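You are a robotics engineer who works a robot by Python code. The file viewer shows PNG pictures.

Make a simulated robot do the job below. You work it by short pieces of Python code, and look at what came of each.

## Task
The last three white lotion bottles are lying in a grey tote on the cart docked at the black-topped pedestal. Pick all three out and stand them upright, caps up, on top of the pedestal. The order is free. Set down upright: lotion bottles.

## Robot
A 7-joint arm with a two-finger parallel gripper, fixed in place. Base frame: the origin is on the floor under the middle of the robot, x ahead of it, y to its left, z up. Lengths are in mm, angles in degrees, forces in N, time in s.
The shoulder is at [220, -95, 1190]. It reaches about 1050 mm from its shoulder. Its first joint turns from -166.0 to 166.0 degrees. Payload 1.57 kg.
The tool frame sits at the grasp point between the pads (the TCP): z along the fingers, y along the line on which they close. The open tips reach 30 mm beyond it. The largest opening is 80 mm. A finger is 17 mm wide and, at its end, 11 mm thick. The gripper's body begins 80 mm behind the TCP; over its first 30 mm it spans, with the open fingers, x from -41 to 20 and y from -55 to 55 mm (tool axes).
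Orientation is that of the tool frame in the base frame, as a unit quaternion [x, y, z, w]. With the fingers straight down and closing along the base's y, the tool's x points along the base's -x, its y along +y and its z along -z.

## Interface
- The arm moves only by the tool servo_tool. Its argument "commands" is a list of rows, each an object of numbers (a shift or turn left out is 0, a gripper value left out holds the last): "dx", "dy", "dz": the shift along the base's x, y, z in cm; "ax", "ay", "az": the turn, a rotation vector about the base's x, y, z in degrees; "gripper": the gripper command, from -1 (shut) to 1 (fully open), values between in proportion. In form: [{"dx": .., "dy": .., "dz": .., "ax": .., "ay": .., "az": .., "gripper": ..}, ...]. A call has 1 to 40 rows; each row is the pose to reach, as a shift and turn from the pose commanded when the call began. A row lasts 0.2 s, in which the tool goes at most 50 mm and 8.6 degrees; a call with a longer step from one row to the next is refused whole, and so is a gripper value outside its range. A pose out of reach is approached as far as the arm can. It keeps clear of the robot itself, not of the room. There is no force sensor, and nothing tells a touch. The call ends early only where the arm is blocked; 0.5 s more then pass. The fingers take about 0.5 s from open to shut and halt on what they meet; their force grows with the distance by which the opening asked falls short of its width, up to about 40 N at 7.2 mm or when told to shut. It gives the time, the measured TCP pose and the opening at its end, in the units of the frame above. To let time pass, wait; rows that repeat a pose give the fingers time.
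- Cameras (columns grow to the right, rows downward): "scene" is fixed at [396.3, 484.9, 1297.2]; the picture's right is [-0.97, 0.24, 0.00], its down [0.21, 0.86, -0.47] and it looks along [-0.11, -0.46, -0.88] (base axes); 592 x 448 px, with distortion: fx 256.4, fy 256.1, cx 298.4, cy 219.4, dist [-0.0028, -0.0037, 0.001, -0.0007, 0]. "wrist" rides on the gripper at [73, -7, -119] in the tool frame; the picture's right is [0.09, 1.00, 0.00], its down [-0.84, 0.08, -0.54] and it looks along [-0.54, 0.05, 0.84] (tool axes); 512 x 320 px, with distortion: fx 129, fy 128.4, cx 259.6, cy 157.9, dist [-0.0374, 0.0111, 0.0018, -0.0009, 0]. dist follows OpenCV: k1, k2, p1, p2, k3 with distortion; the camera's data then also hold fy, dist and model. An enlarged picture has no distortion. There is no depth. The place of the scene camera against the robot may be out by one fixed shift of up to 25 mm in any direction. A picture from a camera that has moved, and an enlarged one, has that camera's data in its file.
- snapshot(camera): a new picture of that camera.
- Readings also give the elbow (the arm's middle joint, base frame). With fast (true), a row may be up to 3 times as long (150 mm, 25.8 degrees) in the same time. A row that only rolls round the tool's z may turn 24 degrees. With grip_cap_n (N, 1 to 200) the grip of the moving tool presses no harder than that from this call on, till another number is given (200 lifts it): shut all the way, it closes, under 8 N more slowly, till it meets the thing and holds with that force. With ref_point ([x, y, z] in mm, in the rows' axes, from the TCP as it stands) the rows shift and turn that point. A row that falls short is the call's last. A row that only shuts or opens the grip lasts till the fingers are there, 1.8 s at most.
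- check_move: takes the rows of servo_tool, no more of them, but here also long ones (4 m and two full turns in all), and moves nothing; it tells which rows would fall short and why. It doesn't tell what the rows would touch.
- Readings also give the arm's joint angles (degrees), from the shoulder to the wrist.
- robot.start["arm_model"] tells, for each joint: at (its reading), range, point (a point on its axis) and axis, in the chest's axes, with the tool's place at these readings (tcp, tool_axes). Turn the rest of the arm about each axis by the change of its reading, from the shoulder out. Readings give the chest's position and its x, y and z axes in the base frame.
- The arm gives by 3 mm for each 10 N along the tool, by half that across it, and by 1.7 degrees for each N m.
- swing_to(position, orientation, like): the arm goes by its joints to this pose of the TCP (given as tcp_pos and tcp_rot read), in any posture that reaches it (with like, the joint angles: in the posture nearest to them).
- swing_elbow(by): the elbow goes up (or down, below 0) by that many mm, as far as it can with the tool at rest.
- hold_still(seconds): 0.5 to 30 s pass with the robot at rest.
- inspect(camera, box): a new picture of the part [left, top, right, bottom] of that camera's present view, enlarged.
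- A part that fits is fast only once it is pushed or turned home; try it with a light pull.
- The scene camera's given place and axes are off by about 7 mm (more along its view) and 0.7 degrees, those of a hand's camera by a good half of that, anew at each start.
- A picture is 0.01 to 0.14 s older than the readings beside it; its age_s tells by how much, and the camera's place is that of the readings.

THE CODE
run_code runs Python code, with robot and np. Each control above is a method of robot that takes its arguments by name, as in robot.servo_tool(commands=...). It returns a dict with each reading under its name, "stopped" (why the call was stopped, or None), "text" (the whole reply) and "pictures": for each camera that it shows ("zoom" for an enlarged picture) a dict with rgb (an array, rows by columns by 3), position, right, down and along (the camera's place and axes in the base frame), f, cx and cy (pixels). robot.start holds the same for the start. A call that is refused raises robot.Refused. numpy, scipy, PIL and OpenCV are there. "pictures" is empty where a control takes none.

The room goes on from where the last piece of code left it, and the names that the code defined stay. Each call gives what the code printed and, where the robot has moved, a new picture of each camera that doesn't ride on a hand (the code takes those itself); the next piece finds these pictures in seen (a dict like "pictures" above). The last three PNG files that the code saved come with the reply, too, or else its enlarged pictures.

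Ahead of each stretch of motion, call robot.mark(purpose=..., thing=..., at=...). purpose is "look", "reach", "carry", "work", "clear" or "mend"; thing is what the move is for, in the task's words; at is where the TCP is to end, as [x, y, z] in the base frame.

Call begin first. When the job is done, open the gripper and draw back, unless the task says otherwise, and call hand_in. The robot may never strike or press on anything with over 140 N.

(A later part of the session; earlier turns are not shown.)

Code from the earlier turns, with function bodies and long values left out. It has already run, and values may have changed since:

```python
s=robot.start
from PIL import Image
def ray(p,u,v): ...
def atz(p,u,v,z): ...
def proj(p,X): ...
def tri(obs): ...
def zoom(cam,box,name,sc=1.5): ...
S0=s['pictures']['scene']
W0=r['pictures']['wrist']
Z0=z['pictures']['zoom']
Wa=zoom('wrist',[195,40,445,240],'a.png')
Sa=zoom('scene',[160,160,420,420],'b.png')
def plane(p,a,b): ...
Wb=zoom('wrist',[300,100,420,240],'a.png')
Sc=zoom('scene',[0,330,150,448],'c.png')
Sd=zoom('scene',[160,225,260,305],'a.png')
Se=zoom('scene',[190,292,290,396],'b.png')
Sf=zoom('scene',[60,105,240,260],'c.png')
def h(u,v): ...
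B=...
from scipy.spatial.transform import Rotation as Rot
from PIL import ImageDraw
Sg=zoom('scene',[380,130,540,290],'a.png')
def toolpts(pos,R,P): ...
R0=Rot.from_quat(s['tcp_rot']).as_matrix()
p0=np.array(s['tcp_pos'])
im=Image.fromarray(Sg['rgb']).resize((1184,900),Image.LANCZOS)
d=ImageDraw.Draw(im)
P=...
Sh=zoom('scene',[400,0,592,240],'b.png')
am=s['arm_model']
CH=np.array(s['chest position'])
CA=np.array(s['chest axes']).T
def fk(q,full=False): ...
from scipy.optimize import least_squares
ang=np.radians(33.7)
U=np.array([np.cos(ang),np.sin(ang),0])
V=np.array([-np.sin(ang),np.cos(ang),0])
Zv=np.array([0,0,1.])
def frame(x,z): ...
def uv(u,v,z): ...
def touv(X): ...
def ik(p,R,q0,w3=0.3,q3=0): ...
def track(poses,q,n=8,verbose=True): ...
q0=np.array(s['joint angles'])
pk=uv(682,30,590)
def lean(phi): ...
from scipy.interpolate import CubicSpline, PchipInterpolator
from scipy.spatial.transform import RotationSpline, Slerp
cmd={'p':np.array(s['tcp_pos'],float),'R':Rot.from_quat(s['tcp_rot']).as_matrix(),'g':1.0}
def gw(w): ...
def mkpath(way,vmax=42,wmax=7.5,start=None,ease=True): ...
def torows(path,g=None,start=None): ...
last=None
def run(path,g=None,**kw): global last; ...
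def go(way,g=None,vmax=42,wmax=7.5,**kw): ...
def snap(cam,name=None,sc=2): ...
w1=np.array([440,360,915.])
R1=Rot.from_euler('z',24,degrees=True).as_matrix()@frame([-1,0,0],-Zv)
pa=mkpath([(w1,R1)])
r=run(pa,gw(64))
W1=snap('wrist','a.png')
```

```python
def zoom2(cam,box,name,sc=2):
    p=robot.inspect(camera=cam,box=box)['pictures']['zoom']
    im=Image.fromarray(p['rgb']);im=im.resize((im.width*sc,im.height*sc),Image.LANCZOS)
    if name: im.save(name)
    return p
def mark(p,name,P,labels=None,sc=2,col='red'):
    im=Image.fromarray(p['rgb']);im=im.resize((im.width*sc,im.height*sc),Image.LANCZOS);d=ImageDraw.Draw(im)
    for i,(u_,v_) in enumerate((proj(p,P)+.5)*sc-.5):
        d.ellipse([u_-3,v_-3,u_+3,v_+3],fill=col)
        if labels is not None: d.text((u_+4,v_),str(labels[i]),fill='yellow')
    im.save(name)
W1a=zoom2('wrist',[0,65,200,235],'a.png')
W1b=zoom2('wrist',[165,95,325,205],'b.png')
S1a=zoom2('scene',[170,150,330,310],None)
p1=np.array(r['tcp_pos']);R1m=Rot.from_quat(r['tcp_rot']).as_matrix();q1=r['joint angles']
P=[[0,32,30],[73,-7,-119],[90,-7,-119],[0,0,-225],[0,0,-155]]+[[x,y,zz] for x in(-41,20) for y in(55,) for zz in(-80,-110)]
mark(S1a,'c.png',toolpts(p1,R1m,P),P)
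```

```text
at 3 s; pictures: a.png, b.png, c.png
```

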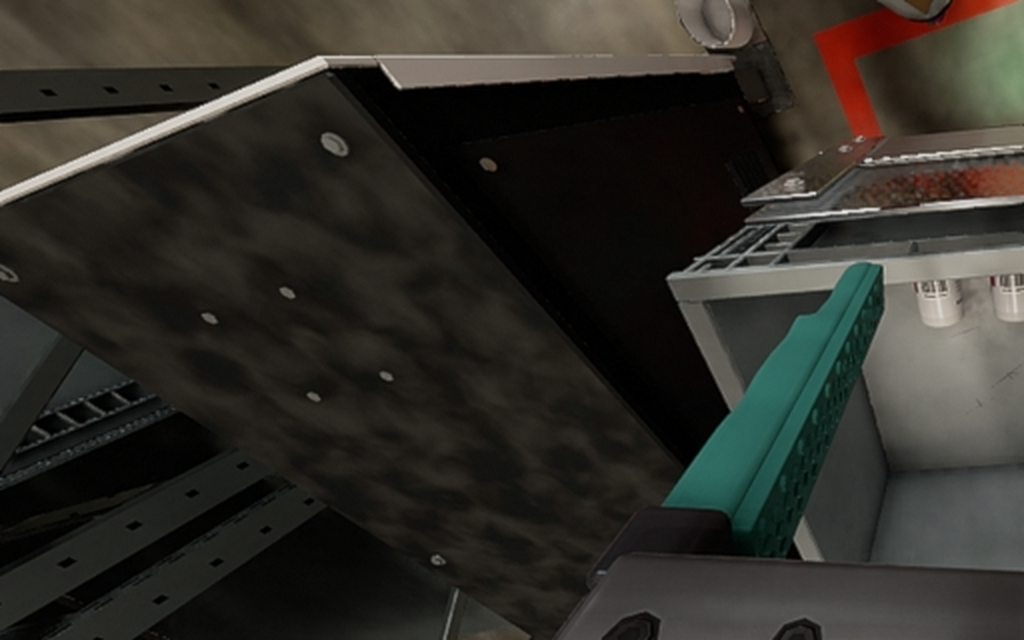

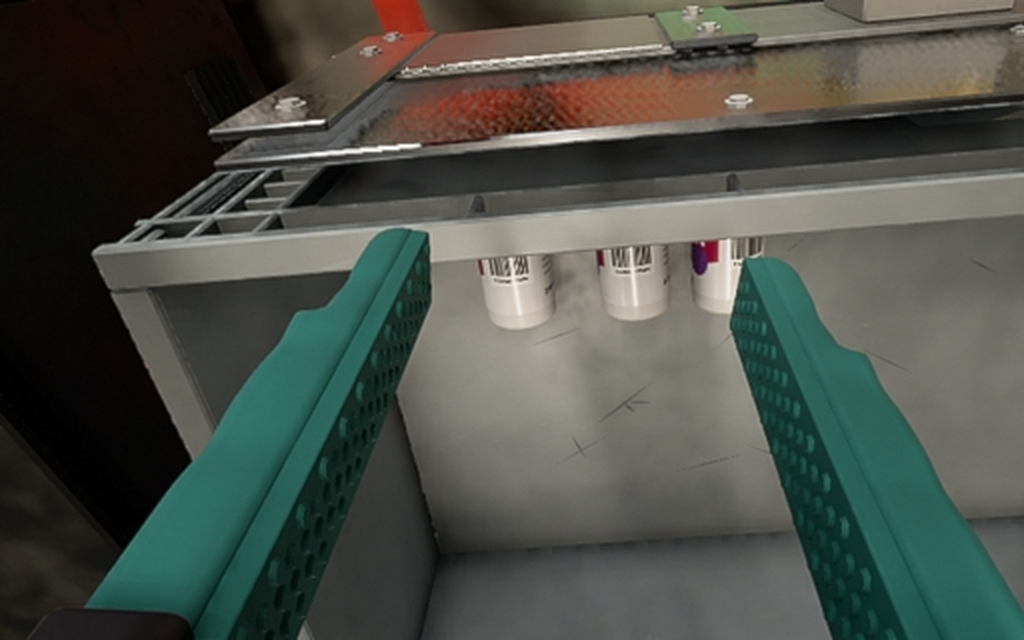

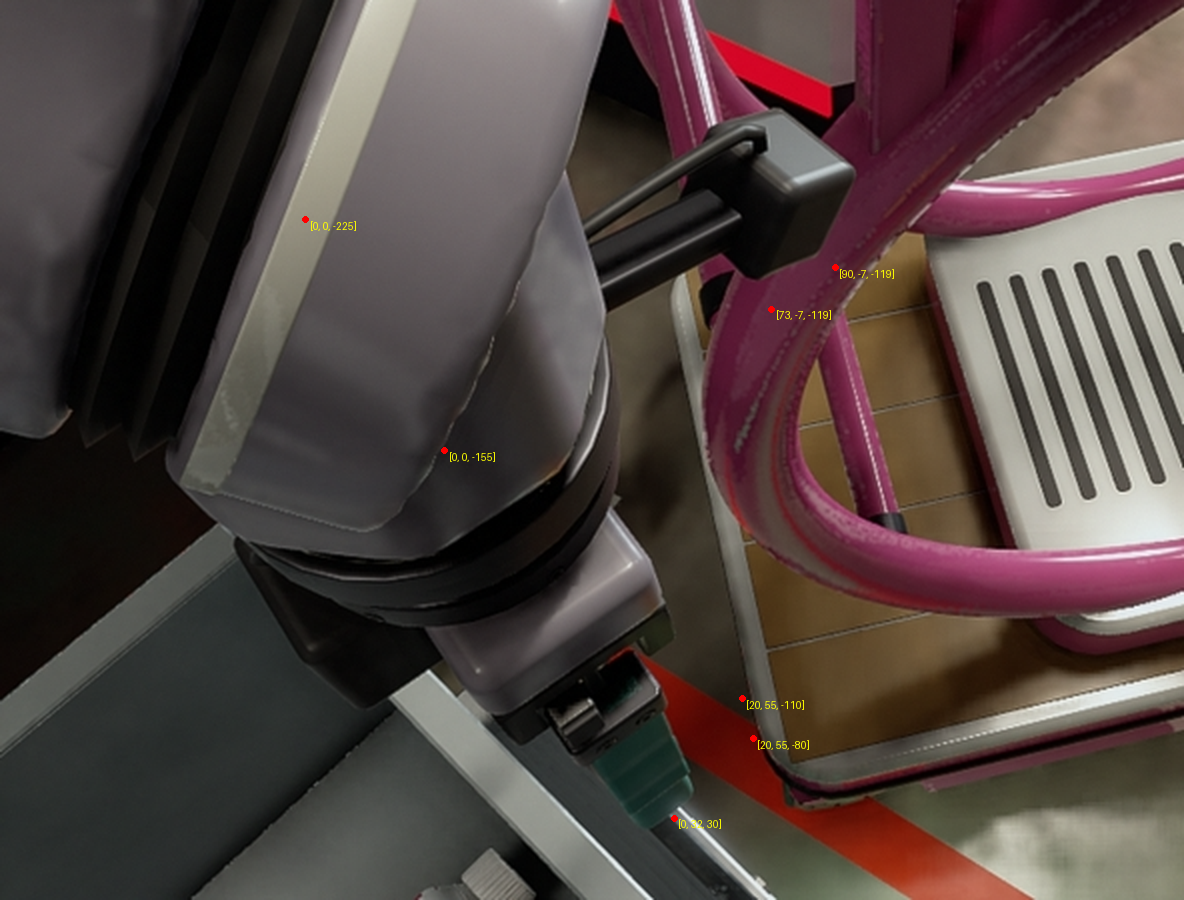

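```python
def cen(p,u_,v_,rad=7):
    g=p['rgb'].astype(float).mean(2);u0,v0=int(round(u_)),int(round(v_))
    x0,y0=max(u0-rad,0),max(v0-rad,0);pt=g[y0:v0+rad+1,x0:u0+rad+1]
    m=np.clip((pt-np.median(pt))/(np.percentile(pt,97)-np.median(pt)),0,1);m=np.clip((m-.25)/.4,0,1)
    yy,xx=np.mgrid[:pt.shape[0],:pt.shape[1]]
    return (x0+(m*xx).sum()/m.sum(),y0+(m*yy).sum()/m.sum())
# observations: name -> list of (kind, picture, u, v, sigma in native px)
OB={}
def add(n,kind,p,uv_,sig=0.3): OB.setdefault(n,[]).append((kind,p,uv_[0],uv_[1],sig))
for n,a,b in [('b1',(361,214),(334,144)),('h1',(204,203),(287,293)),('h2',(148,169),(209,318)),('h3',(76,226),(314,397)),('h4',(132,263),(386,376)),('side',(382,283),(487,164))]:
    add(n,'s',Sf,cen(Sf,*a,rad=11),.25);add(n,'w',W1a,cen(W1a,*h(*b),rad=10),.2)
add('b2','s',Sf,(138.5,86),.3);add('b2','w',W1a,h(2,272),.6)
add('tc','s',Sd,(186,72));add('tc','w',W1b,h(92,252))
add('ti','s',Sd,(176,127));add('ti','w',W1b,h(149,290))
add('star','s',Se,h(163,864));add('star','w',W1b,h(627,403))
add('star2','s',Z0,(17,413));add('star2','w',W1b,h(580,450))
add('fc','s',Sc,(374,214));add('fc','w',W1b,h(440,555))
add('tape','s',Sa,(484,335),.5);add('tape','w',Wa,(216,21),.4);add('tape','w',W1,h(664,63),.5)
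add('tape2','s',Sd,(553,222),.4);add('tape2','w',W1a,h(815,36),.3)
add('td','w',Wb,(336,119),.4);add('td','w',W1,h(941,227),.5)
KNOWN=[]  # (picture, u, v, X, sigma px)
def adj(kind,p,x):
    p=dict(p);A=np.stack([p['right'],p['down'],p['along']],1)
    if kind=='s':
        p['position']=p['position']+x[0:3];A=Rot.from_rotvec(np.radians(x[3:6])).as_matrix()@A
    else:
        p['position']=p['position']+A@x[6:9];A=A@Rot.from_rotvec(np.radians(x[9:12])).as_matrix()
    p['right'],p['down'],p['along']=A.T;return p
FL={'tape':0,'tape2':0}
GR=[['h1','h2','h3','h4'],['b1','b2'],['tc','ti','td'],['star','star2','fc']]
def bundle(verbose=True):
    global XC,PT
    names=list(OB);X0=np.array([tri([(o[1],o[2],o[3]) for o in OB[n]])[0] for n in names])
    def f(x):
        res=[x[0:3]/13,x[3:6]/.5,x[6:9]/2.5,x[9:12]/.3];X=dict(zip(names,x[12:].reshape(-1,3)))
        for n in names:
            for k,p,u_,v_,sg in OB[n]:
                sc=p['f']/(256.4 if k=='s' else 129)
                res.append((proj(adj(k,p,x),X[n])[0]-[u_,v_])/sc/sg)
            if n in FL: res.append([(X[n][2]-FL[n])/3])
        for g in GR:
            zz=np.array([X[n][2] for n in g if n in X]);res.append((zz-zz.mean())/1.0)
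        for k,p,u_,v_,Xk,sg in KNOWN:
            sc=p['f']/(256.4 if k=='s' else 129)
            res.append((proj(adj(k,p,x),Xk)[0]-[u_,v_])/sc/sg)
        return np.concatenate(res)
    o=least_squares(f,np.r_[np.zeros(12),X0.ravel()],loss='soft_l1',f_scale=2)
    C=np.linalg.inv(o.jac.T@o.jac);sd=np.sqrt(np.diag(C))
    XC=o.x[:12];PT=dict(zip(names,o.x[12:].reshape(-1,3)))
    if verbose:
        print('cam',np.round(XC,2).tolist(),'\nsd',np.round(sd[:12],2).tolist(),'cost',o.cost,len(o.fun))
        for i,n in enumerate(names): print(n,'uvz',touv(PT[n]),'sd',sd[12+3*i:15+3*i],'res',[np.round((proj(adj(k,p,XC),PT[n])[0]-[u_,v_])/(p['f']/(256.4 if k=='s' else 129)),1).tolist() for k,p,u_,v_,sg in OB[n]])
bundle()
```

```text
cam [-7.35, 0.68, -2.03, 0.43, -0.09, 0.42, 0.21, 1.07, 0.07, 0.15, 0.11, 0.41] 
sd [3.31, 3.67, 3.85, 0.26, 0.25, 0.27, 2.34, 2.4, 2.39, 0.24, 0.2, 0.25] cost 6.794254467760584 88
b1 uvz [ 511.9 -392.6  684.7] sd [5.7 7.4 5.9] res [[0.1, 0.1], [-0.0, 0.0]]
h1 uvz [ 613.5 -521.7  685.4] sd [7.6 7.9 5.6] res [[0.1, 0.0], [-0.0, 0.0]]
h2 uvz [ 629.9 -606.6  685.4] sd [8.7 9.  5.7] res [[0.0, 0.0], [-0.0, 0.0]]
h3 uvz [ 714.9 -590.1  686. ] sd [9.4 8.1 5.7] res [[-0.1, 0.1], [-0.0, -0.2]]
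h4 uvz [ 698.1 -505.7  685.4] sd [8.2 7.  5.6] res [[0.0, 0.1], [-0.0, 0.0]]
side uvz [ 539.8 -360.7  620.9] sd [5.9 7.2 7.3] res [[0.0, 0.0], [-0.0, -0.0]]
b2 uvz [ 578.4 -727.6  685. ] sd [10.1 12.   6. ] res [[0.0, -0.3], [0.5, -0.0]]
tc uvz [ 589.3 -132.4  786. ] sd [3.5 3.2 3.3] res [[0.1, -0.0], [-0.0, 0.1]]
ti uvz [ 605.6 -117.1  786.3] sd [3.5 3.1 3.3] res [[-0.2, -0.1], [0.2, -0.1]]
star uvz [825.   57.8 573.4] sd [4.  3.  6.7] res [[0.1, 0.1], [-0.4, 0.1]]
star2 uvz [868.7  19.8 573.1] sd [4.6 3.1 6.7] res [[-0.1, -0.1], [0.2, 0.1]]
fc uvz [ 976.9 -117.1  573.3] sd [6.6 3.4 6.7] res [[-0.0, -0.0], [0.1, -0.1]]
tape uvz [288.8 521.7  -0.8] sd [5.1 4.3 3. ] res [[-0.1, -0.1], [-0.1, 0.1], [0.5, 0.0]]
tape2 uvz [ 444.1 -252.7    0.1] sd [5.3 4.9 3. ] res [[0.0, 0.2], [-0.1, -0.0]]
td uvz [586.1 464.1 786. ] sd [2.6 1.8 3. ] res [[-0.1, -0.0], [0.1, 0.1]]
at 3 s; pictures: none, as the robot has not moved
```

```python
def A_(p,k='s'): return adj(k,p,XC)
zp=684
print('P0',atz(A_(Sf),417,204,zp),atz(A_(W1a,'w'),*h(320,57),zp),'P1',atz(A_(Sf),151,56,zp))
print('inner P0',atz(A_(Sf),412,209,zp),atz(A_(W1a,'w'),*h(328,68),zp),'P1',atz(A_(Sf),147,60,zp), atz(A_(W1a,'w'),*h(0,207),zp))
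print('long edge',atz(A_(S0),0,353,zp),atz(A_(W1a,'w'),*h(680,470),zp))
print({n:PT[n] for n in ('b1','b2','h1','h2','h3','h4')})
for zz in (0,100,200,300): print(zz,'AMR corner',atz(A_(S0),204,146,zz),atz(A_(S0),290,185,zz),'red',atz(A_(S0),197,125,zz),atz(A_(S0),293,168,zz))
print('AMR red tri',tri([(A_(S0),293,168),(A_(W0,'w'),128,87)]))
print('rack post',[atz(A_(S0),140,140,zz) for zz in(0,300,600)])
print('base plate',atz(A_(S0),287,290,130),atz(A_(S0),265,200,130),tri([(A_(S0),287,290),(A_(W1,'w'),245,68)]))
def bottles(p,zb):
    out={}
    for k,b in B.items():
        c=[atz(p,*h(*q),zb) for q in b['cap']];d=[atz(p,*h(*q),zb) for q in b['body']]
        C=(c[0]+c[1])/2;D=(d[0]+d[1])/2;out[k]=(C,D)
        print(k,'cap',touv(C),'bottom',touv(D),'w',np.linalg.norm(d[0]-d[1]).round(1),'len',np.linalg.norm(C-D).round(1),'ang',np.degrees(np.arctan2(*(D-C)[1::-1])).round(1))
    return out
bottles(A_(Se),595)
zoom2('scene',[100,0,330,200],'a.png')
zoom2('wrist',[0,0,300,120],'b.png')
```

```text
P0 [587.7 -43.2 684. ] [585.8 -42.4 684. ] P1 [ 877.5 -331.2  684. ]
inner P0 [592.9 -37.9 684. ] [590.7 -39.  684. ] P1 [ 881.2 -325.4  684. ] [ 815.6 -263.7  684. ]
long edge [1008.2  339.8  684. ] [861.8 220.6 684. ]
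{'b1': array([643.8, -42.6, 684.7]), 'b2': array([ 884.9, -284.4,  685. ]), 'h1': array([799.8, -93.7, 685.4]), 'h2': array([ 860.6, -155.1,  685.4]), 'h3': array([922.2, -94.3, 686. ]), 'h4': array([861.3, -33.4, 685.4])}
0 AMR corner [ 716.7 -858.2    0. ] [ 225.8 -413.8    0. ] red [  751.6 -1069.5     0. ] [ 178.5 -537.6    0. ]
100 AMR corner [ 691.4 -754.5  100. ] [ 238.4 -344.4  100. ] red [ 723.6 -949.4  100. ] [ 194.7 -458.6  100. ]
200 AMR corner [ 666.  -650.7  200. ] [ 251.  -274.9  200. ] red [ 695.6 -829.4  200. ] [ 211.  -379.6  200. ]
300 AMR corner [ 640.7 -547.   300. ] [ 263.6 -205.5  300. ] red [ 667.6 -709.3  300. ] [ 227.2 -300.6  300. ]
AMR red tri (array([ 215. , -359.1,  228.9]), [np.float64(1.9), np.float64(1.9)])
rack post [array([ 1137. , -1016.1,     0. ]), array([ 963.7, -668.2,  300. ]), array([ 790.5, -320.4,  600. ])]
base plate [379.9 230.6 130. ] [ 393.1 -259.8  130. ] (array([377.8, 234.3, 146.9]), [np.float64(2.2), np.float64(2.2)])
1 cap [622.1  -7.8 595. ] bottom [729.  -7. 595.] w 45.4 len 106.9 ang 34.1
2 cap [622.2  68.5 595. ] bottom [729.3  70.9 595. ] w 44.4 len 107.2 ang 35.0
3 cap [622.7 132.  595. ] bottom [729.8 132.2 595. ] w 43.8 len 107.1 ang 33.8
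at 3 s; pictures: a.png, b.png
```

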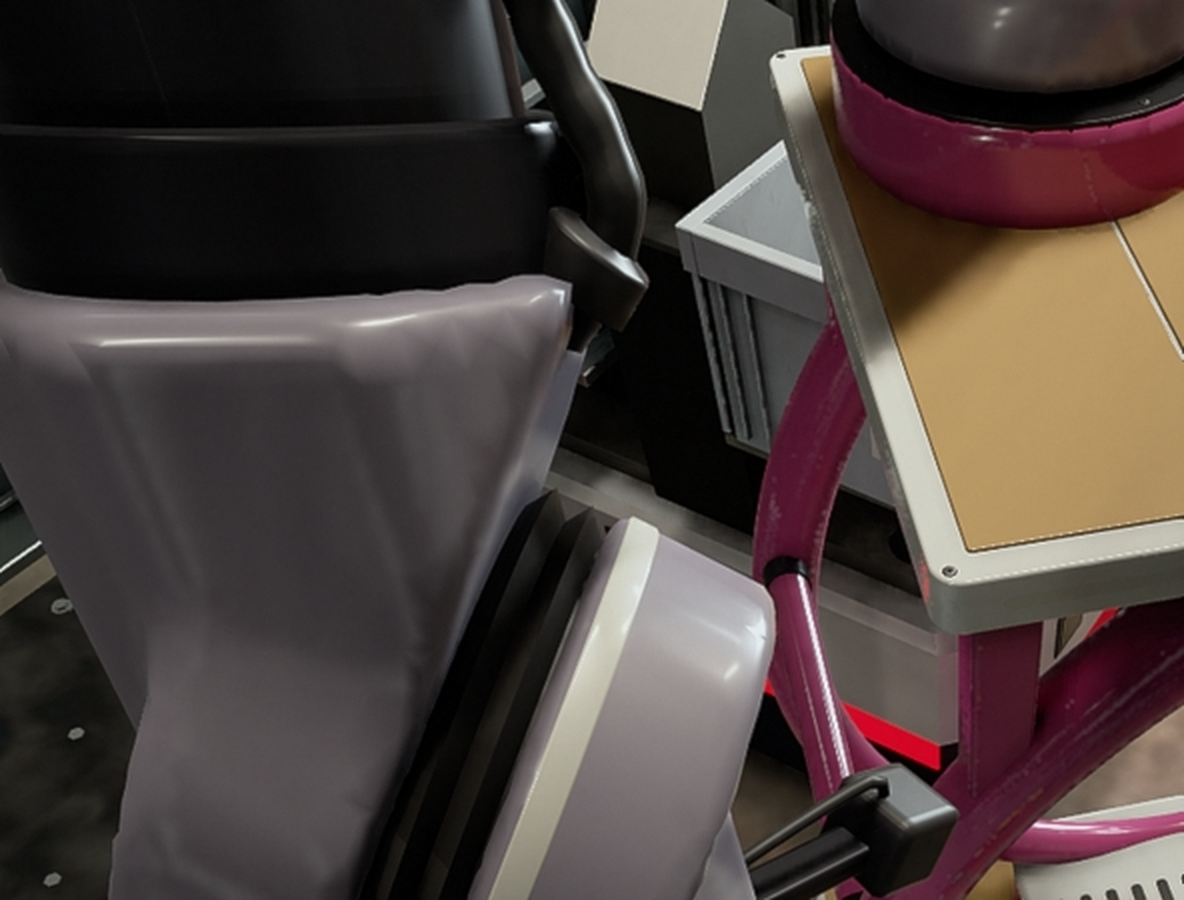

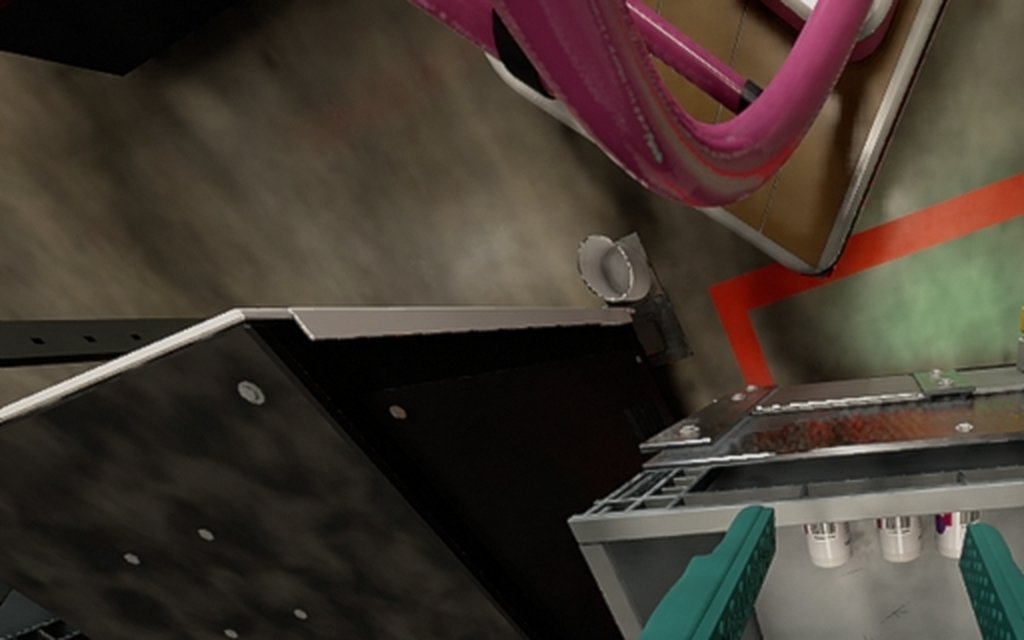

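```python
def vplane(p,a): 
    o,d=ray(p,*a);return o[:2],d[:2]/np.linalg.norm(d[:2])
o1,d1=vplane(A_(S0),(110,105));o2,d2=vplane(A_(W1,'w'),(20,85))
t=np.linalg.solve(np.stack([d1,-d2],1),o2-o1);print('rack post',o1+d1*t[0])
def pickR(phi,yaw=34.0):
    a=np.array([np.cos(np.radians(yaw)),np.sin(np.radians(yaw)),0])
    return frame(-a,-Zv*np.cos(np.radians(phi))-a*np.sin(np.radians(phi)))
way=[(uv(680,0,870),pickR(9,33)),(uv(697,-7,775),pickR(10))]
pa=mkpath(way);print(robot.check_move(commands=torows(pa))['text']);print([touv(p).round().tolist() for p,R in pa])
r=run(pa)
W2=snap('wrist','a.png')
W2a=zoom2('wrist',[200,55,360,155],'b.png')
S2a=zoom2('scene',[60,180,280,380],'c.png')
p2=np.array(r['tcp_pos']);R2m=Rot.from_quat(r['tcp_rot']).as_matrix()
```

```text
rack post [1007.9 -724. ]
every row is in reach
[[584.0, 46.0, 914.0], [620.0, 29.0, 908.0], [654.0, 12.0, 894.0], [681.0, -0.0, 868.0], [692.0, -5.0, 829.0], [697.0, -7.0, 789.0], [697.0, -7.0, 775.0]]
t 4.7 rows 7 stopped None uvz [695.9  -5.8 772.7] err [-1.6  0.4 -2.3] [-0.3  0.2 -0.3] w 64.1 q [-42.9, 68.7, 13.3, 84.0, -27.6, 45.3, 16.7]
at 5 s; pictures: scene, a.png, b.png, c.png
```

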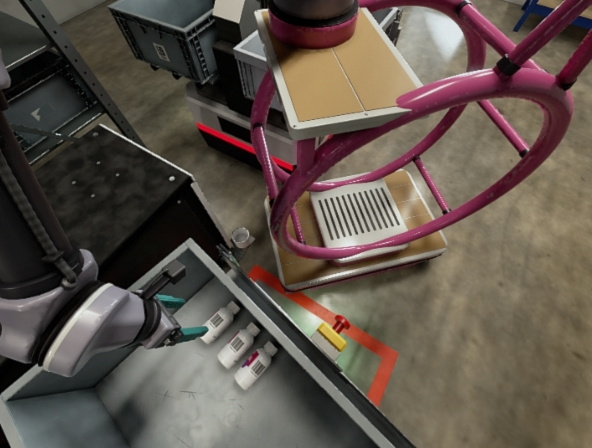

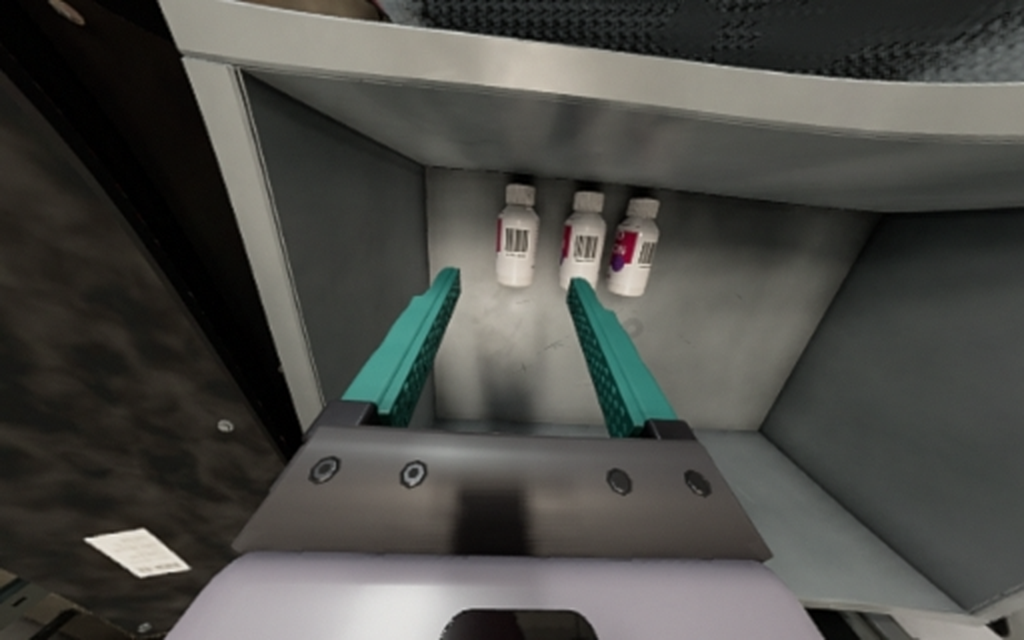

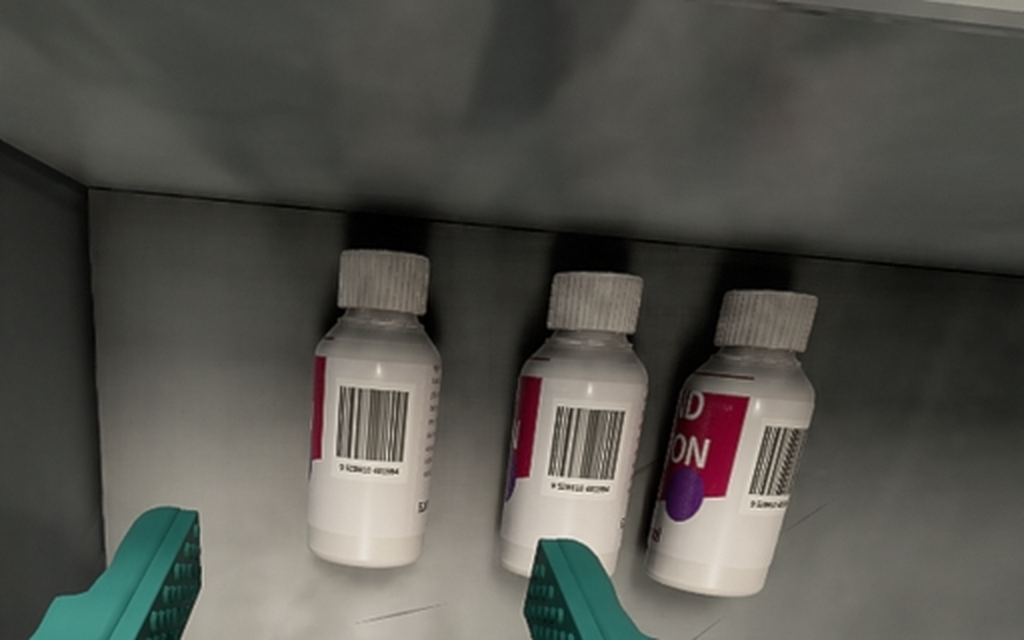

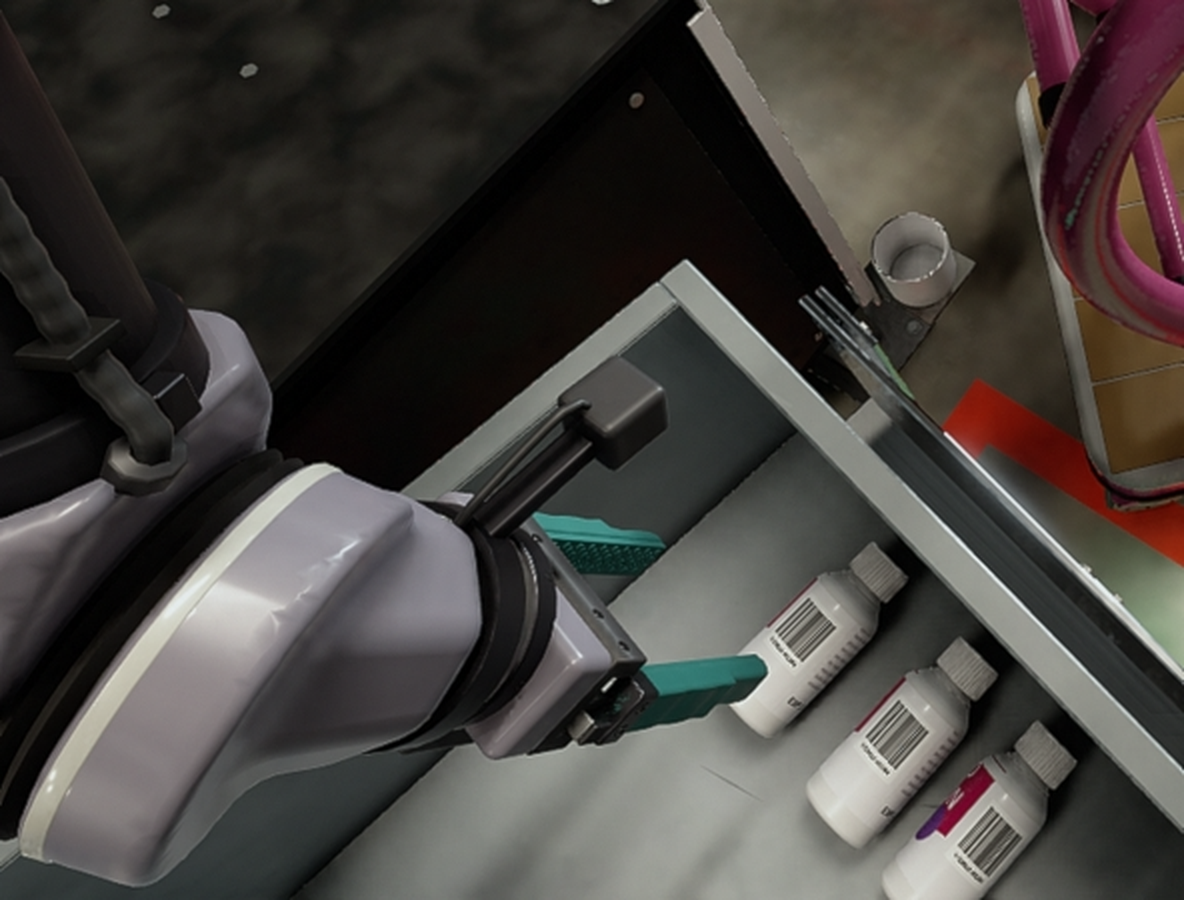

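```python
W2b=zoom2('wrist',[70,0,230,100],'a.png')
W2c=zoom2('wrist',[30,150,190,320],None)
S2b=zoom2('scene',[120,250,230,360],'b.png')
S2c=zoom2('scene',[10,260,110,360],None)
W2d=zoom2('wrist',[200,110,330,200],'c.png')
for n,a,b in [('c11',(401,184),(340,386)),('c12',(453,238),(408,392)),('c13',(386,309),(403,461)),('c14',(334,250),(336,457)),
              ('c21',(576,381),(556,406)),('c22',(632,441),(624,411)),('c23',(567,517),(614,480)),('c24',(510,454),(548,475)),
              ('c31',(755,586),(766,427)),('c34',(686,663),(749,494))]:
    add(n,'s',Se,h(*a));add(n,'w',W2a,h(*b))
add('b3','s',S2c,cen(S2c,*proj(S2c,atz(S0,52.5,293.5,700))[0],rad=22),.25)
add('b3','w',W2c,cen(W2c,*proj(W2c,atz(W2,*h(225,426),700))[0],rad=12),.3)
GR[1].append('b3')
bundle()
```

```text
cam [-4.96, 0.03, -3.37, 0.4, -0.01, 0.24, 0.26, 1.93, -0.37, 0.16, 0.04, 0.47] 
sd [2.93, 3.16, 3.6, 0.24, 0.23, 0.24, 2.29, 2.33, 2.29, 0.22, 0.18, 0.21] cost 9.752733785324615 133
b1 uvz [ 511.5 -388.9  688.7] sd [4.3 4.5 3.3] res [[0.1, 0.0], [-0.0, 0.0]]
h1 uvz [ 611.8 -515.7  690.4] sd [5.5 5.9 3.8] res [[0.1, 0.0], [-0.0, 0.1]]
h2 uvz [ 627.8 -599.5  690.5] sd [6.3 6.6 3.8] res [[0.0, 0.0], [-0.0, 0.0]]
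h3 uvz [ 711.9 -583.3  691. ] sd [6.6 6.  3.9] res [[-0.1, 0.1], [-0.0, -0.2]]
h4 uvz [ 695.5 -499.9  690.4] sd [5.8 5.3 3.8] res [[0.0, 0.1], [-0.1, 0.0]]
side uvz [ 539.2 -357.   625.8] sd [4.7 5.6 5.4] res [[0.0, 0.0], [-0.0, -0.0]]
b2 uvz [ 576.4 -720.6  689.1] sd [6.9 7.3 3.4] res [[-0.0, -0.3], [0.6, -0.2]]
tc uvz [ 589.3 -132.5  787.1] sd [3.  2.9 2.8] res [[0.0, -0.0], [-0.0, 0.0]]
ti uvz [ 605.5 -117.2  787.4] sd [3.  2.8 2.8] res [[-0.2, -0.1], [0.2, -0.2]]
star uvz [823.2  56.7 577.7] sd [3.2 2.4 5.1] res [[0.2, 0.1], [-0.5, 0.1]]
star2 uvz [866.4  18.9 577.5] sd [3.5 2.5 5.1] res [[-0.0, -0.1], [0.1, 0.1]]
fc uvz [ 973.1 -117.1  577.7] sd [4.9 2.9 5.2] res [[-0.0, 0.0], [-0.0, -0.1]]
tape uvz [289.5 521.3  -0.8] sd [4.6 4.2 3. ] res [[0.0, -0.2], [-0.1, 0.2], [0.5, 0.0]]
tape2 uvz [ 443.4 -253.2    0.2] sd [4.6 4.6 3. ] res [[-0.1, 0.3], [-0.1, -0.1]]
td uvz [586.8 463.2 786.9] sd [2.4 1.7 2.7] res [[-0.0, 0.1], [0.1, -0.0]]
c11 uvz [664.9 -20.3 619. ] sd [2.4 2.4 5.3] res [[0.0, -0.0], [0.0, 0.0]]
c12 uvz [664.3   2.9 621.9] sd [2.4 2.3 4.6] res [[-0.1, 0.2], [-0.0, -0.2]]
c13 uvz [688.2   3.5 621.4] sd [2.4 2.3 4.7] res [[0.1, -0.1], [-0.0, 0.2]]
c14 uvz [688.9 -20.2 619.4] sd [2.4 2.3 5.3] res [[0.1, -0.1], [-0.0, 0.1]]
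c21 uvz [665.4  55.5 616.1] sd [2.4 2.2 3.8] res [[-0.0, 0.0], [-0.0, -0.0]]
c22 uvz [664.7  78.8 619.1] sd [2.4 2.2 3.5] res [[-0.1, 0.1], [-0.0, -0.1]]
c23 uvz [688.7  79.8 619.7] sd [2.3 2.2 3.5] res [[0.0, -0.0], [-0.0, 0.0]]
c24 uvz [689.3  56.3 617.5] sd [2.3 2.2 3.8] res [[0.1, -0.1], [-0.0, 0.1]]
c31 uvz [665.8 129.2 620.6] sd [2.4 2.2 3.2] res [[-0.1, 0.1], [0.0, -0.2]]
c34 uvz [689.6 129.  621.6] sd [2.3 2.2 3.2] res [[0.1, -0.1], [-0.0, 0.1]]
b3 uvz [ 891.6 -315.6  688.7] sd [5.4 3.1 3.1] res [[0.0, -0.2], [0.2, 0.2]]
at 5 s; pictures: a.png, b.png, c.png
```

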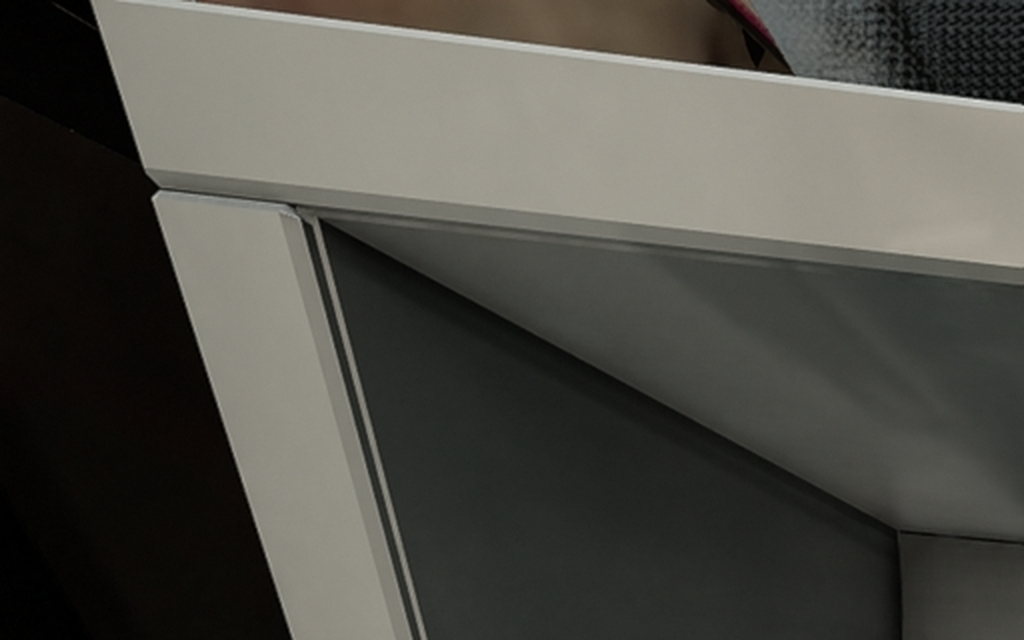

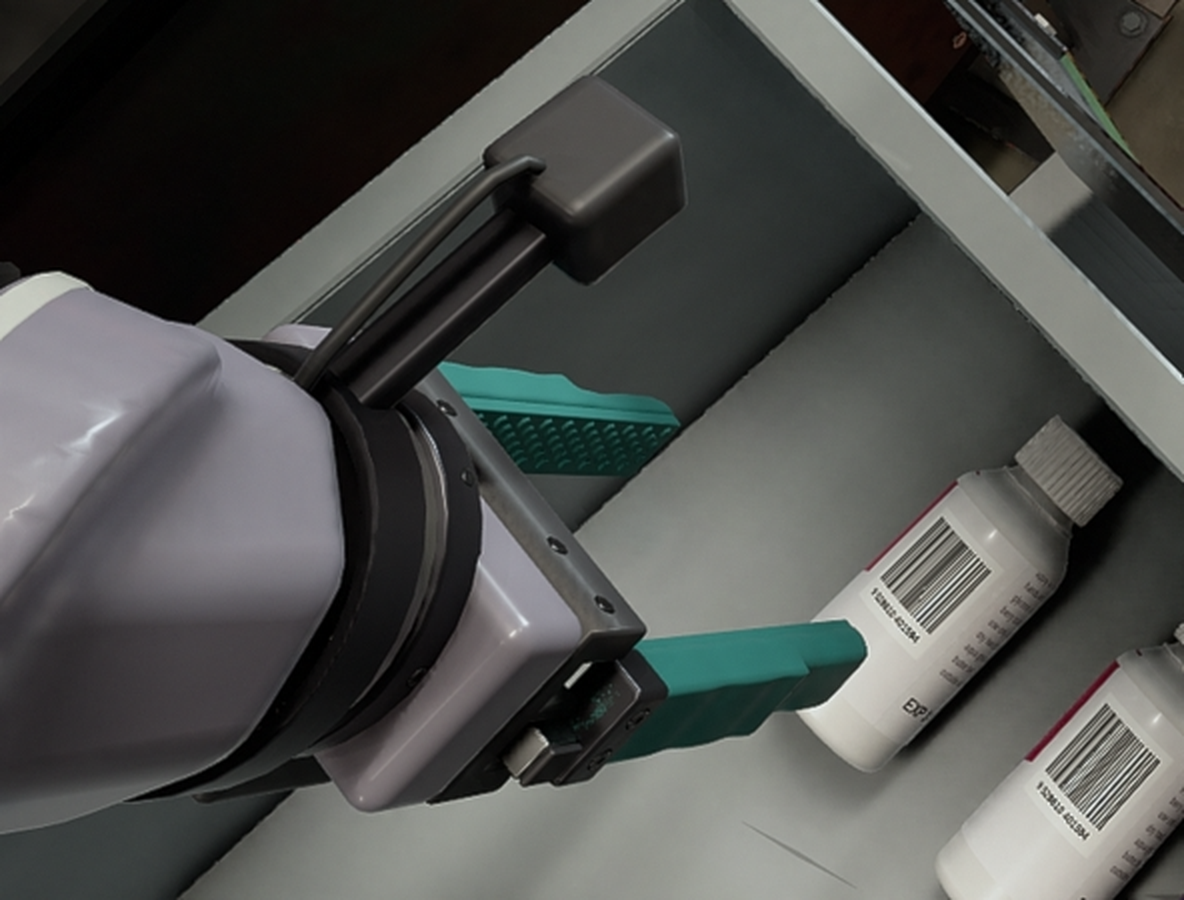

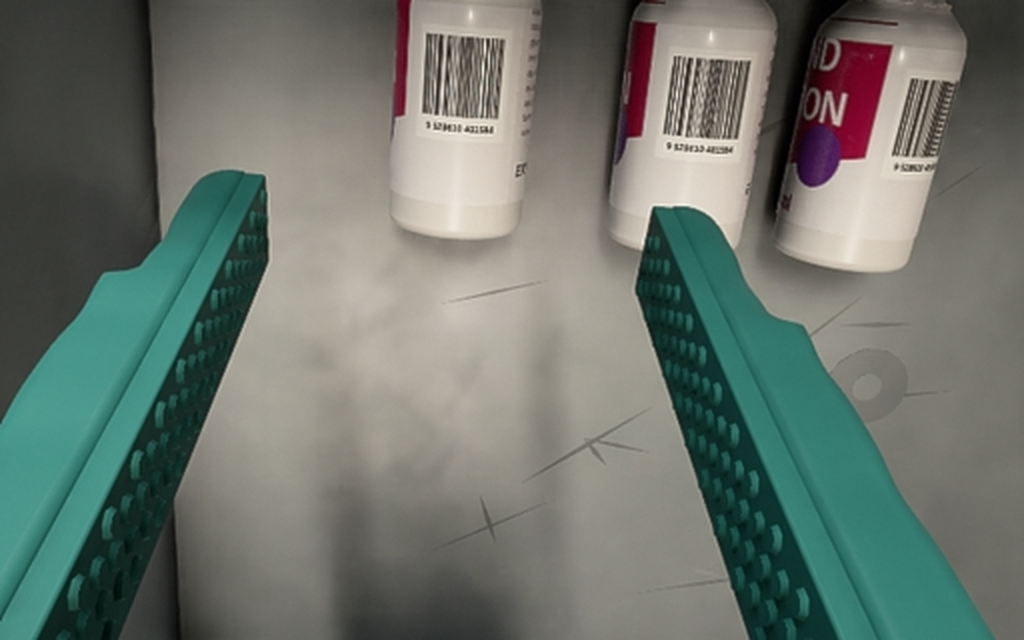

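```python
add('star','w',W2d,h(593,443));add('star2','w',W2d,h(489,526));add('ti','w',W2b,h(300,208),.5)
add('nc','w',W2b,h(899,531));
OB.pop('nc')
KNOWN[:]=[]
for q,uv_ in [([8.5,-32,30],(264,176)),([-8.5,-32,30],(268,262)),([8.5,32,30],(653,208)),([-8.5,32,30],(637,289))]:
    X=toolpts(p2,R2m,[q])[0];print(q,(proj(A_(W2d,'w'),X)[0]+.25)*2,uv_)
    KNOWN.append(('w',W2d,*h(*uv_),X,.8))
for q,uv_ in [([8.5,-32,30],(679,426)),([8.5,32,30],(846,620))]:
    X=toolpts(p2,R2m,[q])[0];print(q,(proj(A_(S2b),X)[0]+.25)*2,uv_)
    KNOWN.append(('s',S2b,*h(*uv_),X,.7))
for q,uv_ in [([8.5,-40,30],(263,518)),([-8.5,-40,30],(215,527))]:
    X=toolpts(p0,R0,[q])[0];print(q,(proj(A_(Sg),X)[0]+.25)*2,uv_)
    KNOWN.append(('s',Sg,*h(*uv_),X,.9))
bundle()
bt=bottles(A_(Se),599)
print('near floor corner',touv(atz(A_(W2b,'w'),*h(899,531),PT['star'][2])))
# housing corners, assuming they lie in the plane tool y = +4
for uv_ in [(680,133),(687,205),(588,287),(575,222)]:
    o,d=ray(A_(S2b),*h(*uv_));o=R2m.T@(o-p2);d=R2m.T@d;print(uv_,o+d*(4-o[1])/d[1])
for uv_ in [(590,73),(482,155)]:
    o,d=ray(A_(S2b),*h(*uv_));o=R2m.T@(o-p2);d=R2m.T@d;print(uv_,o+d*(-18-o[1])/d[1])
print('black box')
for uv_ in [(298,437),(352,550),(366,348)]:
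    for yy in (-20,0,20):
        o,d=ray(A_(Sg),*h(*uv_));o=R0.T@(o-p0);d=R0.T@d;print(uv_,o+d*(yy-o[1])/d[1])
```

```text
[8.5, -32, 30] [300.6 171.8] (264, 176)
[-8.5, -32, 30] [302.3 256.7] (268, 262)
[8.5, 32, 30] [655.1 199.3] (653, 208)
[-8.5, 32, 30] [637.9 281.1] (637, 289)
[8.5, -32, 30] [706.3 451.6] (679, 426)
[8.5, 32, 30] [865.7 637.7] (846, 620)
[8.5, -40, 30] [259.8 542.6] (263, 518)
[-8.5, -40, 30] [208.6 554.4] (215, 527)
cam [-1.39, 6.14, -14.25, 0.1, 0.45, 0.25, 3.59, 0.88, 8.45, 0.67, 0.09, 0.43] 
sd [2.24, 1.83, 1.4, 0.18, 0.21, 0.16, 0.64, 0.67, 1.53, 0.2, 0.11, 0.15] cost 26.341592583503925 155
b1 uvz [ 512.8 -383.1  681.8] sd [2.2 2.9 3.1] res [[-0.1, -0.0], [0.0, -0.0]]
h1 uvz [ 612.5 -508.1  683.1] sd [3.4 3.7 3.6] res [[0.0, 0.1], [-0.0, 0.0]]
h2 uvz [ 628.5 -591.1  683.1] sd [3.9 4.3 3.6] res [[-0.0, 0.1], [-0.0, -0.0]]
h3 uvz [ 711.8 -574.1  683.5] sd [4.2 3.8 3.6] res [[-0.1, 0.1], [-0.0, -0.1]]
h4 uvz [ 695.5 -491.6  683. ] sd [3.6 3.2 3.6] res [[0.1, 0.1], [-0.1, 0.0]]
side uvz [ 539.7 -349.5  621. ] sd [2.9 4.  5.2] res [[-0.0, -0.0], [0.0, 0.0]]
b2 uvz [ 577.5 -711.9  681.9] sd [4.2 4.9 3.2] res [[-0.0, -0.2], [0.5, -0.3]]
tc uvz [ 590.9 -128.   779. ] sd [1.2 1.1 1.9] res [[-0.1, -0.1], [0.1, -0.1]]
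ti uvz [ 607.3 -112.5  778.5] sd [0.8 1.  1.7] res [[-0.2, 0.1], [0.7, -0.3], [-0.3, -0.0]]
star uvz [821.4  60.8 568.7] sd [1.3 1.1 3.6] res [[0.3, 0.2], [-0.4, 0.0], [-0.1, 0.1]]
star2 uvz [864.6  22.7 568.1] sd [1.6 1.1 3.6] res [[-0.2, -0.2], [0.1, 0.0], [0.2, -0.0]]
fc uvz [ 969.9 -111.6  568.5] sd [2.5 1.3 3.8] res [[-0.0, -0.0], [0.0, -0.1]]
tape uvz [285.4 523.4  -0.7] sd [3.3 3.2 2.9] res [[0.2, 0.0], [-0.4, 0.2], [0.6, 0.1]]
tape2 uvz [ 438.9 -246.7    0.3] sd [3.  3.1 3. ] res [[-0.1, 0.3], [-0.1, -0.2]]
td uvz [587.7 464.8 779.3] sd [1.2 1.4 1.8] res [[0.1, -0.0], [-0.2, -0.1]]
c11 uvz [664.6 -16.7 608.7] sd [0.9 0.8 4.4] res [[0.0, -0.0], [0.0, 0.0]]
c12 uvz [664.    6.6 612.2] sd [0.8 0.8 3.9] res [[-0.1, 0.1], [-0.0, -0.2]]
c13 uvz [687.9   7.2 611.5] sd [0.9 0.8 4. ] res [[0.1, -0.1], [-0.0, 0.2]]
c14 uvz [688.6 -16.6 609. ] sd [1.1 0.8 4.5] res [[0.1, -0.1], [-0.0, 0.1]]
c21 uvz [664.9  59.2 607.2] sd [0.7 0.8 3.2] res [[-0.0, 0.0], [-0.0, -0.0]]
c22 uvz [664.3  82.4 610.4] sd [0.8 0.8 3. ] res [[-0.1, 0.1], [-0.0, -0.1]]
c23 uvz [688.2  83.5 610.8] sd [0.8 0.9 3.1] res [[0.0, -0.0], [-0.0, 0.0]]
c24 uvz [688.9  60.  608.4] sd [0.8 0.8 3.3] res [[0.1, -0.1], [-0.0, 0.1]]
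c31 uvz [665.3 132.7 612.3] sd [0.8 0.9 2.8] res [[-0.1, 0.1], [0.0, -0.1]]
c34 uvz [689.1 132.4 613.1] sd [0.8 0.9 2.8] res [[0.1, -0.1], [-0.0, 0.1]]
b3 uvz [ 889.1 -307.4  681.3] sd [3.1 1.7 2.9] res [[0.0, -0.3], [0.2, 0.4]]
1 cap [621.3  -1.7 599. ] bottom [725.5  -0.9 599. ] w 44.2 len 104.2 ang 34.1
2 cap [621.6  72.8 599. ] bottom [726.  75. 599.] w 43.3 len 104.5 ang 34.9
3 cap [622.3 134.8 599. ] bottom [726.7 134.8 599. ] w 42.7 len 104.4 ang 33.7
near floor corner [ 606.7 -112.   568.7]
(680, 133) [  98.    4. -142.]
(687, 205) [  85.4    4.  -121.5]
(588, 287) [  65.3    4.  -126.5]
(575, 222) [  77.     4.  -146.1]
(590, 73) [  93.2  -18.  -140.5]
(482, 155) [  72.8  -18.  -146.2]
black box
(298, 437) [-31.2 -20.  -67.1]
(298, 437) [ -59.     0.  -110.7]
(298, 437) [ -86.9   20.  -154.3]
(352, 550) [ 22.3 -20.   18.5]
(352, 550) [-13.7   0.  -38. ]
(352, 550) [-49.6  20.  -94.6]
(366, 348) [ -31.1  -20.  -104. ]
(366, 348) [ -59.     0.  -142.1]
(366, 348) [ -86.8   20.  -180.1]
at 5 s; pictures: none, as the robot has not moved
```

```python
KN0=list(KNOWN);KNOWN[:]=[];bundle(False)
def intool(p,pos,R):
    p=dict(p);p['position']=R.T@(p['position']-pos)
    for k in('right','down','along'):p[k]=R.T@p[k]
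    return p
w2=intool(A_(W2d,'w'),p2,R2m);s2=intool(A_(S2b),p2,R2m)
print('left tip',tri([(w2,*h(264,176)),(s2,*h(679,426))]))
print('right tip',tri([(w2,*h(653,208)),(s2,*h(846,620))]))
for uv_ in [(264,176),(268,262),(653,208),(637,289)]:
    o,d=ray(w2,*h(*uv_));yy=-32 if uv_[0]<400 else 32
    print(uv_,'on y=32',o+d*(yy-o[1])/d[1],'on z=30',o+d*(30-o[2])/d[2])
# along the inner edge of the pads
for uv_ in [(0,620),(135,405),(178,495),(75,640),(870,640),(748,640),(760,420)]:
    o,d=ray(w2,*h(*uv_));yy=-32 if uv_[0]<400 else 32
    print(uv_,'on y=32',o+d*(yy-o[1])/d[1])
print('bolts',tri([(intool(A_(W2,'w'),p2,R2m),*h(697,482)),(s2,*h(604,604))]),tri([(intool(A_(W2,'w'),p2,R2m),*h(620,481)),(s2,*h(557,545))]),tri([(intool(A_(W2,'w'),p2,R2m),*h(413,473)),(s2,*h(447,407))]))
Image.fromarray(Wa['rgb'][120:260,40:290]).resize((1000,560),Image.LANCZOS).save('a.png')
W2e=zoom2('wrist',[160,120,360,230],'b.png')
S2d=zoom2('scene',[145,285,220,355],'c.png')
```

```text
left tip (array([ 13.7, -36.9,  18.6]), [np.float64(0.2), np.float64(0.2)])
right tip (array([13.2, 28.5, 19.8]), [np.float64(0.1), np.float64(0.1)])
(264, 176) on y=32 [ 24. -32.  -5.] on z=30 [  9.1 -39.2  30. ]
(268, 262) on y=32 [ 10.5 -32.   -4.7] on z=30 [ -8.2 -39.1  30. ]
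(653, 208) on y=32 [ 7.4 32.  33.2] on z=30 [ 8.8 31.2 30. ]
(637, 289) on y=32 [-9.5 32.  32.4] on z=30 [-8.1 31.4 30. ]
(0, 620) on y=32 [ 28.9 -32.  -85.3]
(135, 405) on y=32 [ 26.4 -32.  -60.7]
(178, 495) on y=32 [  9.5 -32.  -53.2]
(75, 640) on y=32 [ 17.9 -32.  -77.8]
(870, 640) on y=32 [ 12.8  32.  -69.5]
(748, 640) on y=32 [-10.1  32.  -51. ]
(760, 420) on y=32 [ 11.2  32.  -36.2]
bolts (array([ 24.9,  29.2, -98.6]), [np.float64(0.3), np.float64(0.3)]) (array([ 25.1,  14.2, -98.9]), [np.float64(0.4), np.float64(0.4)]) (array([ 24.9, -22.8, -98.6]), [np.float64(0.4), np.float64(0.4)])
at 5 s; pictures: a.png, b.png, c.png
```

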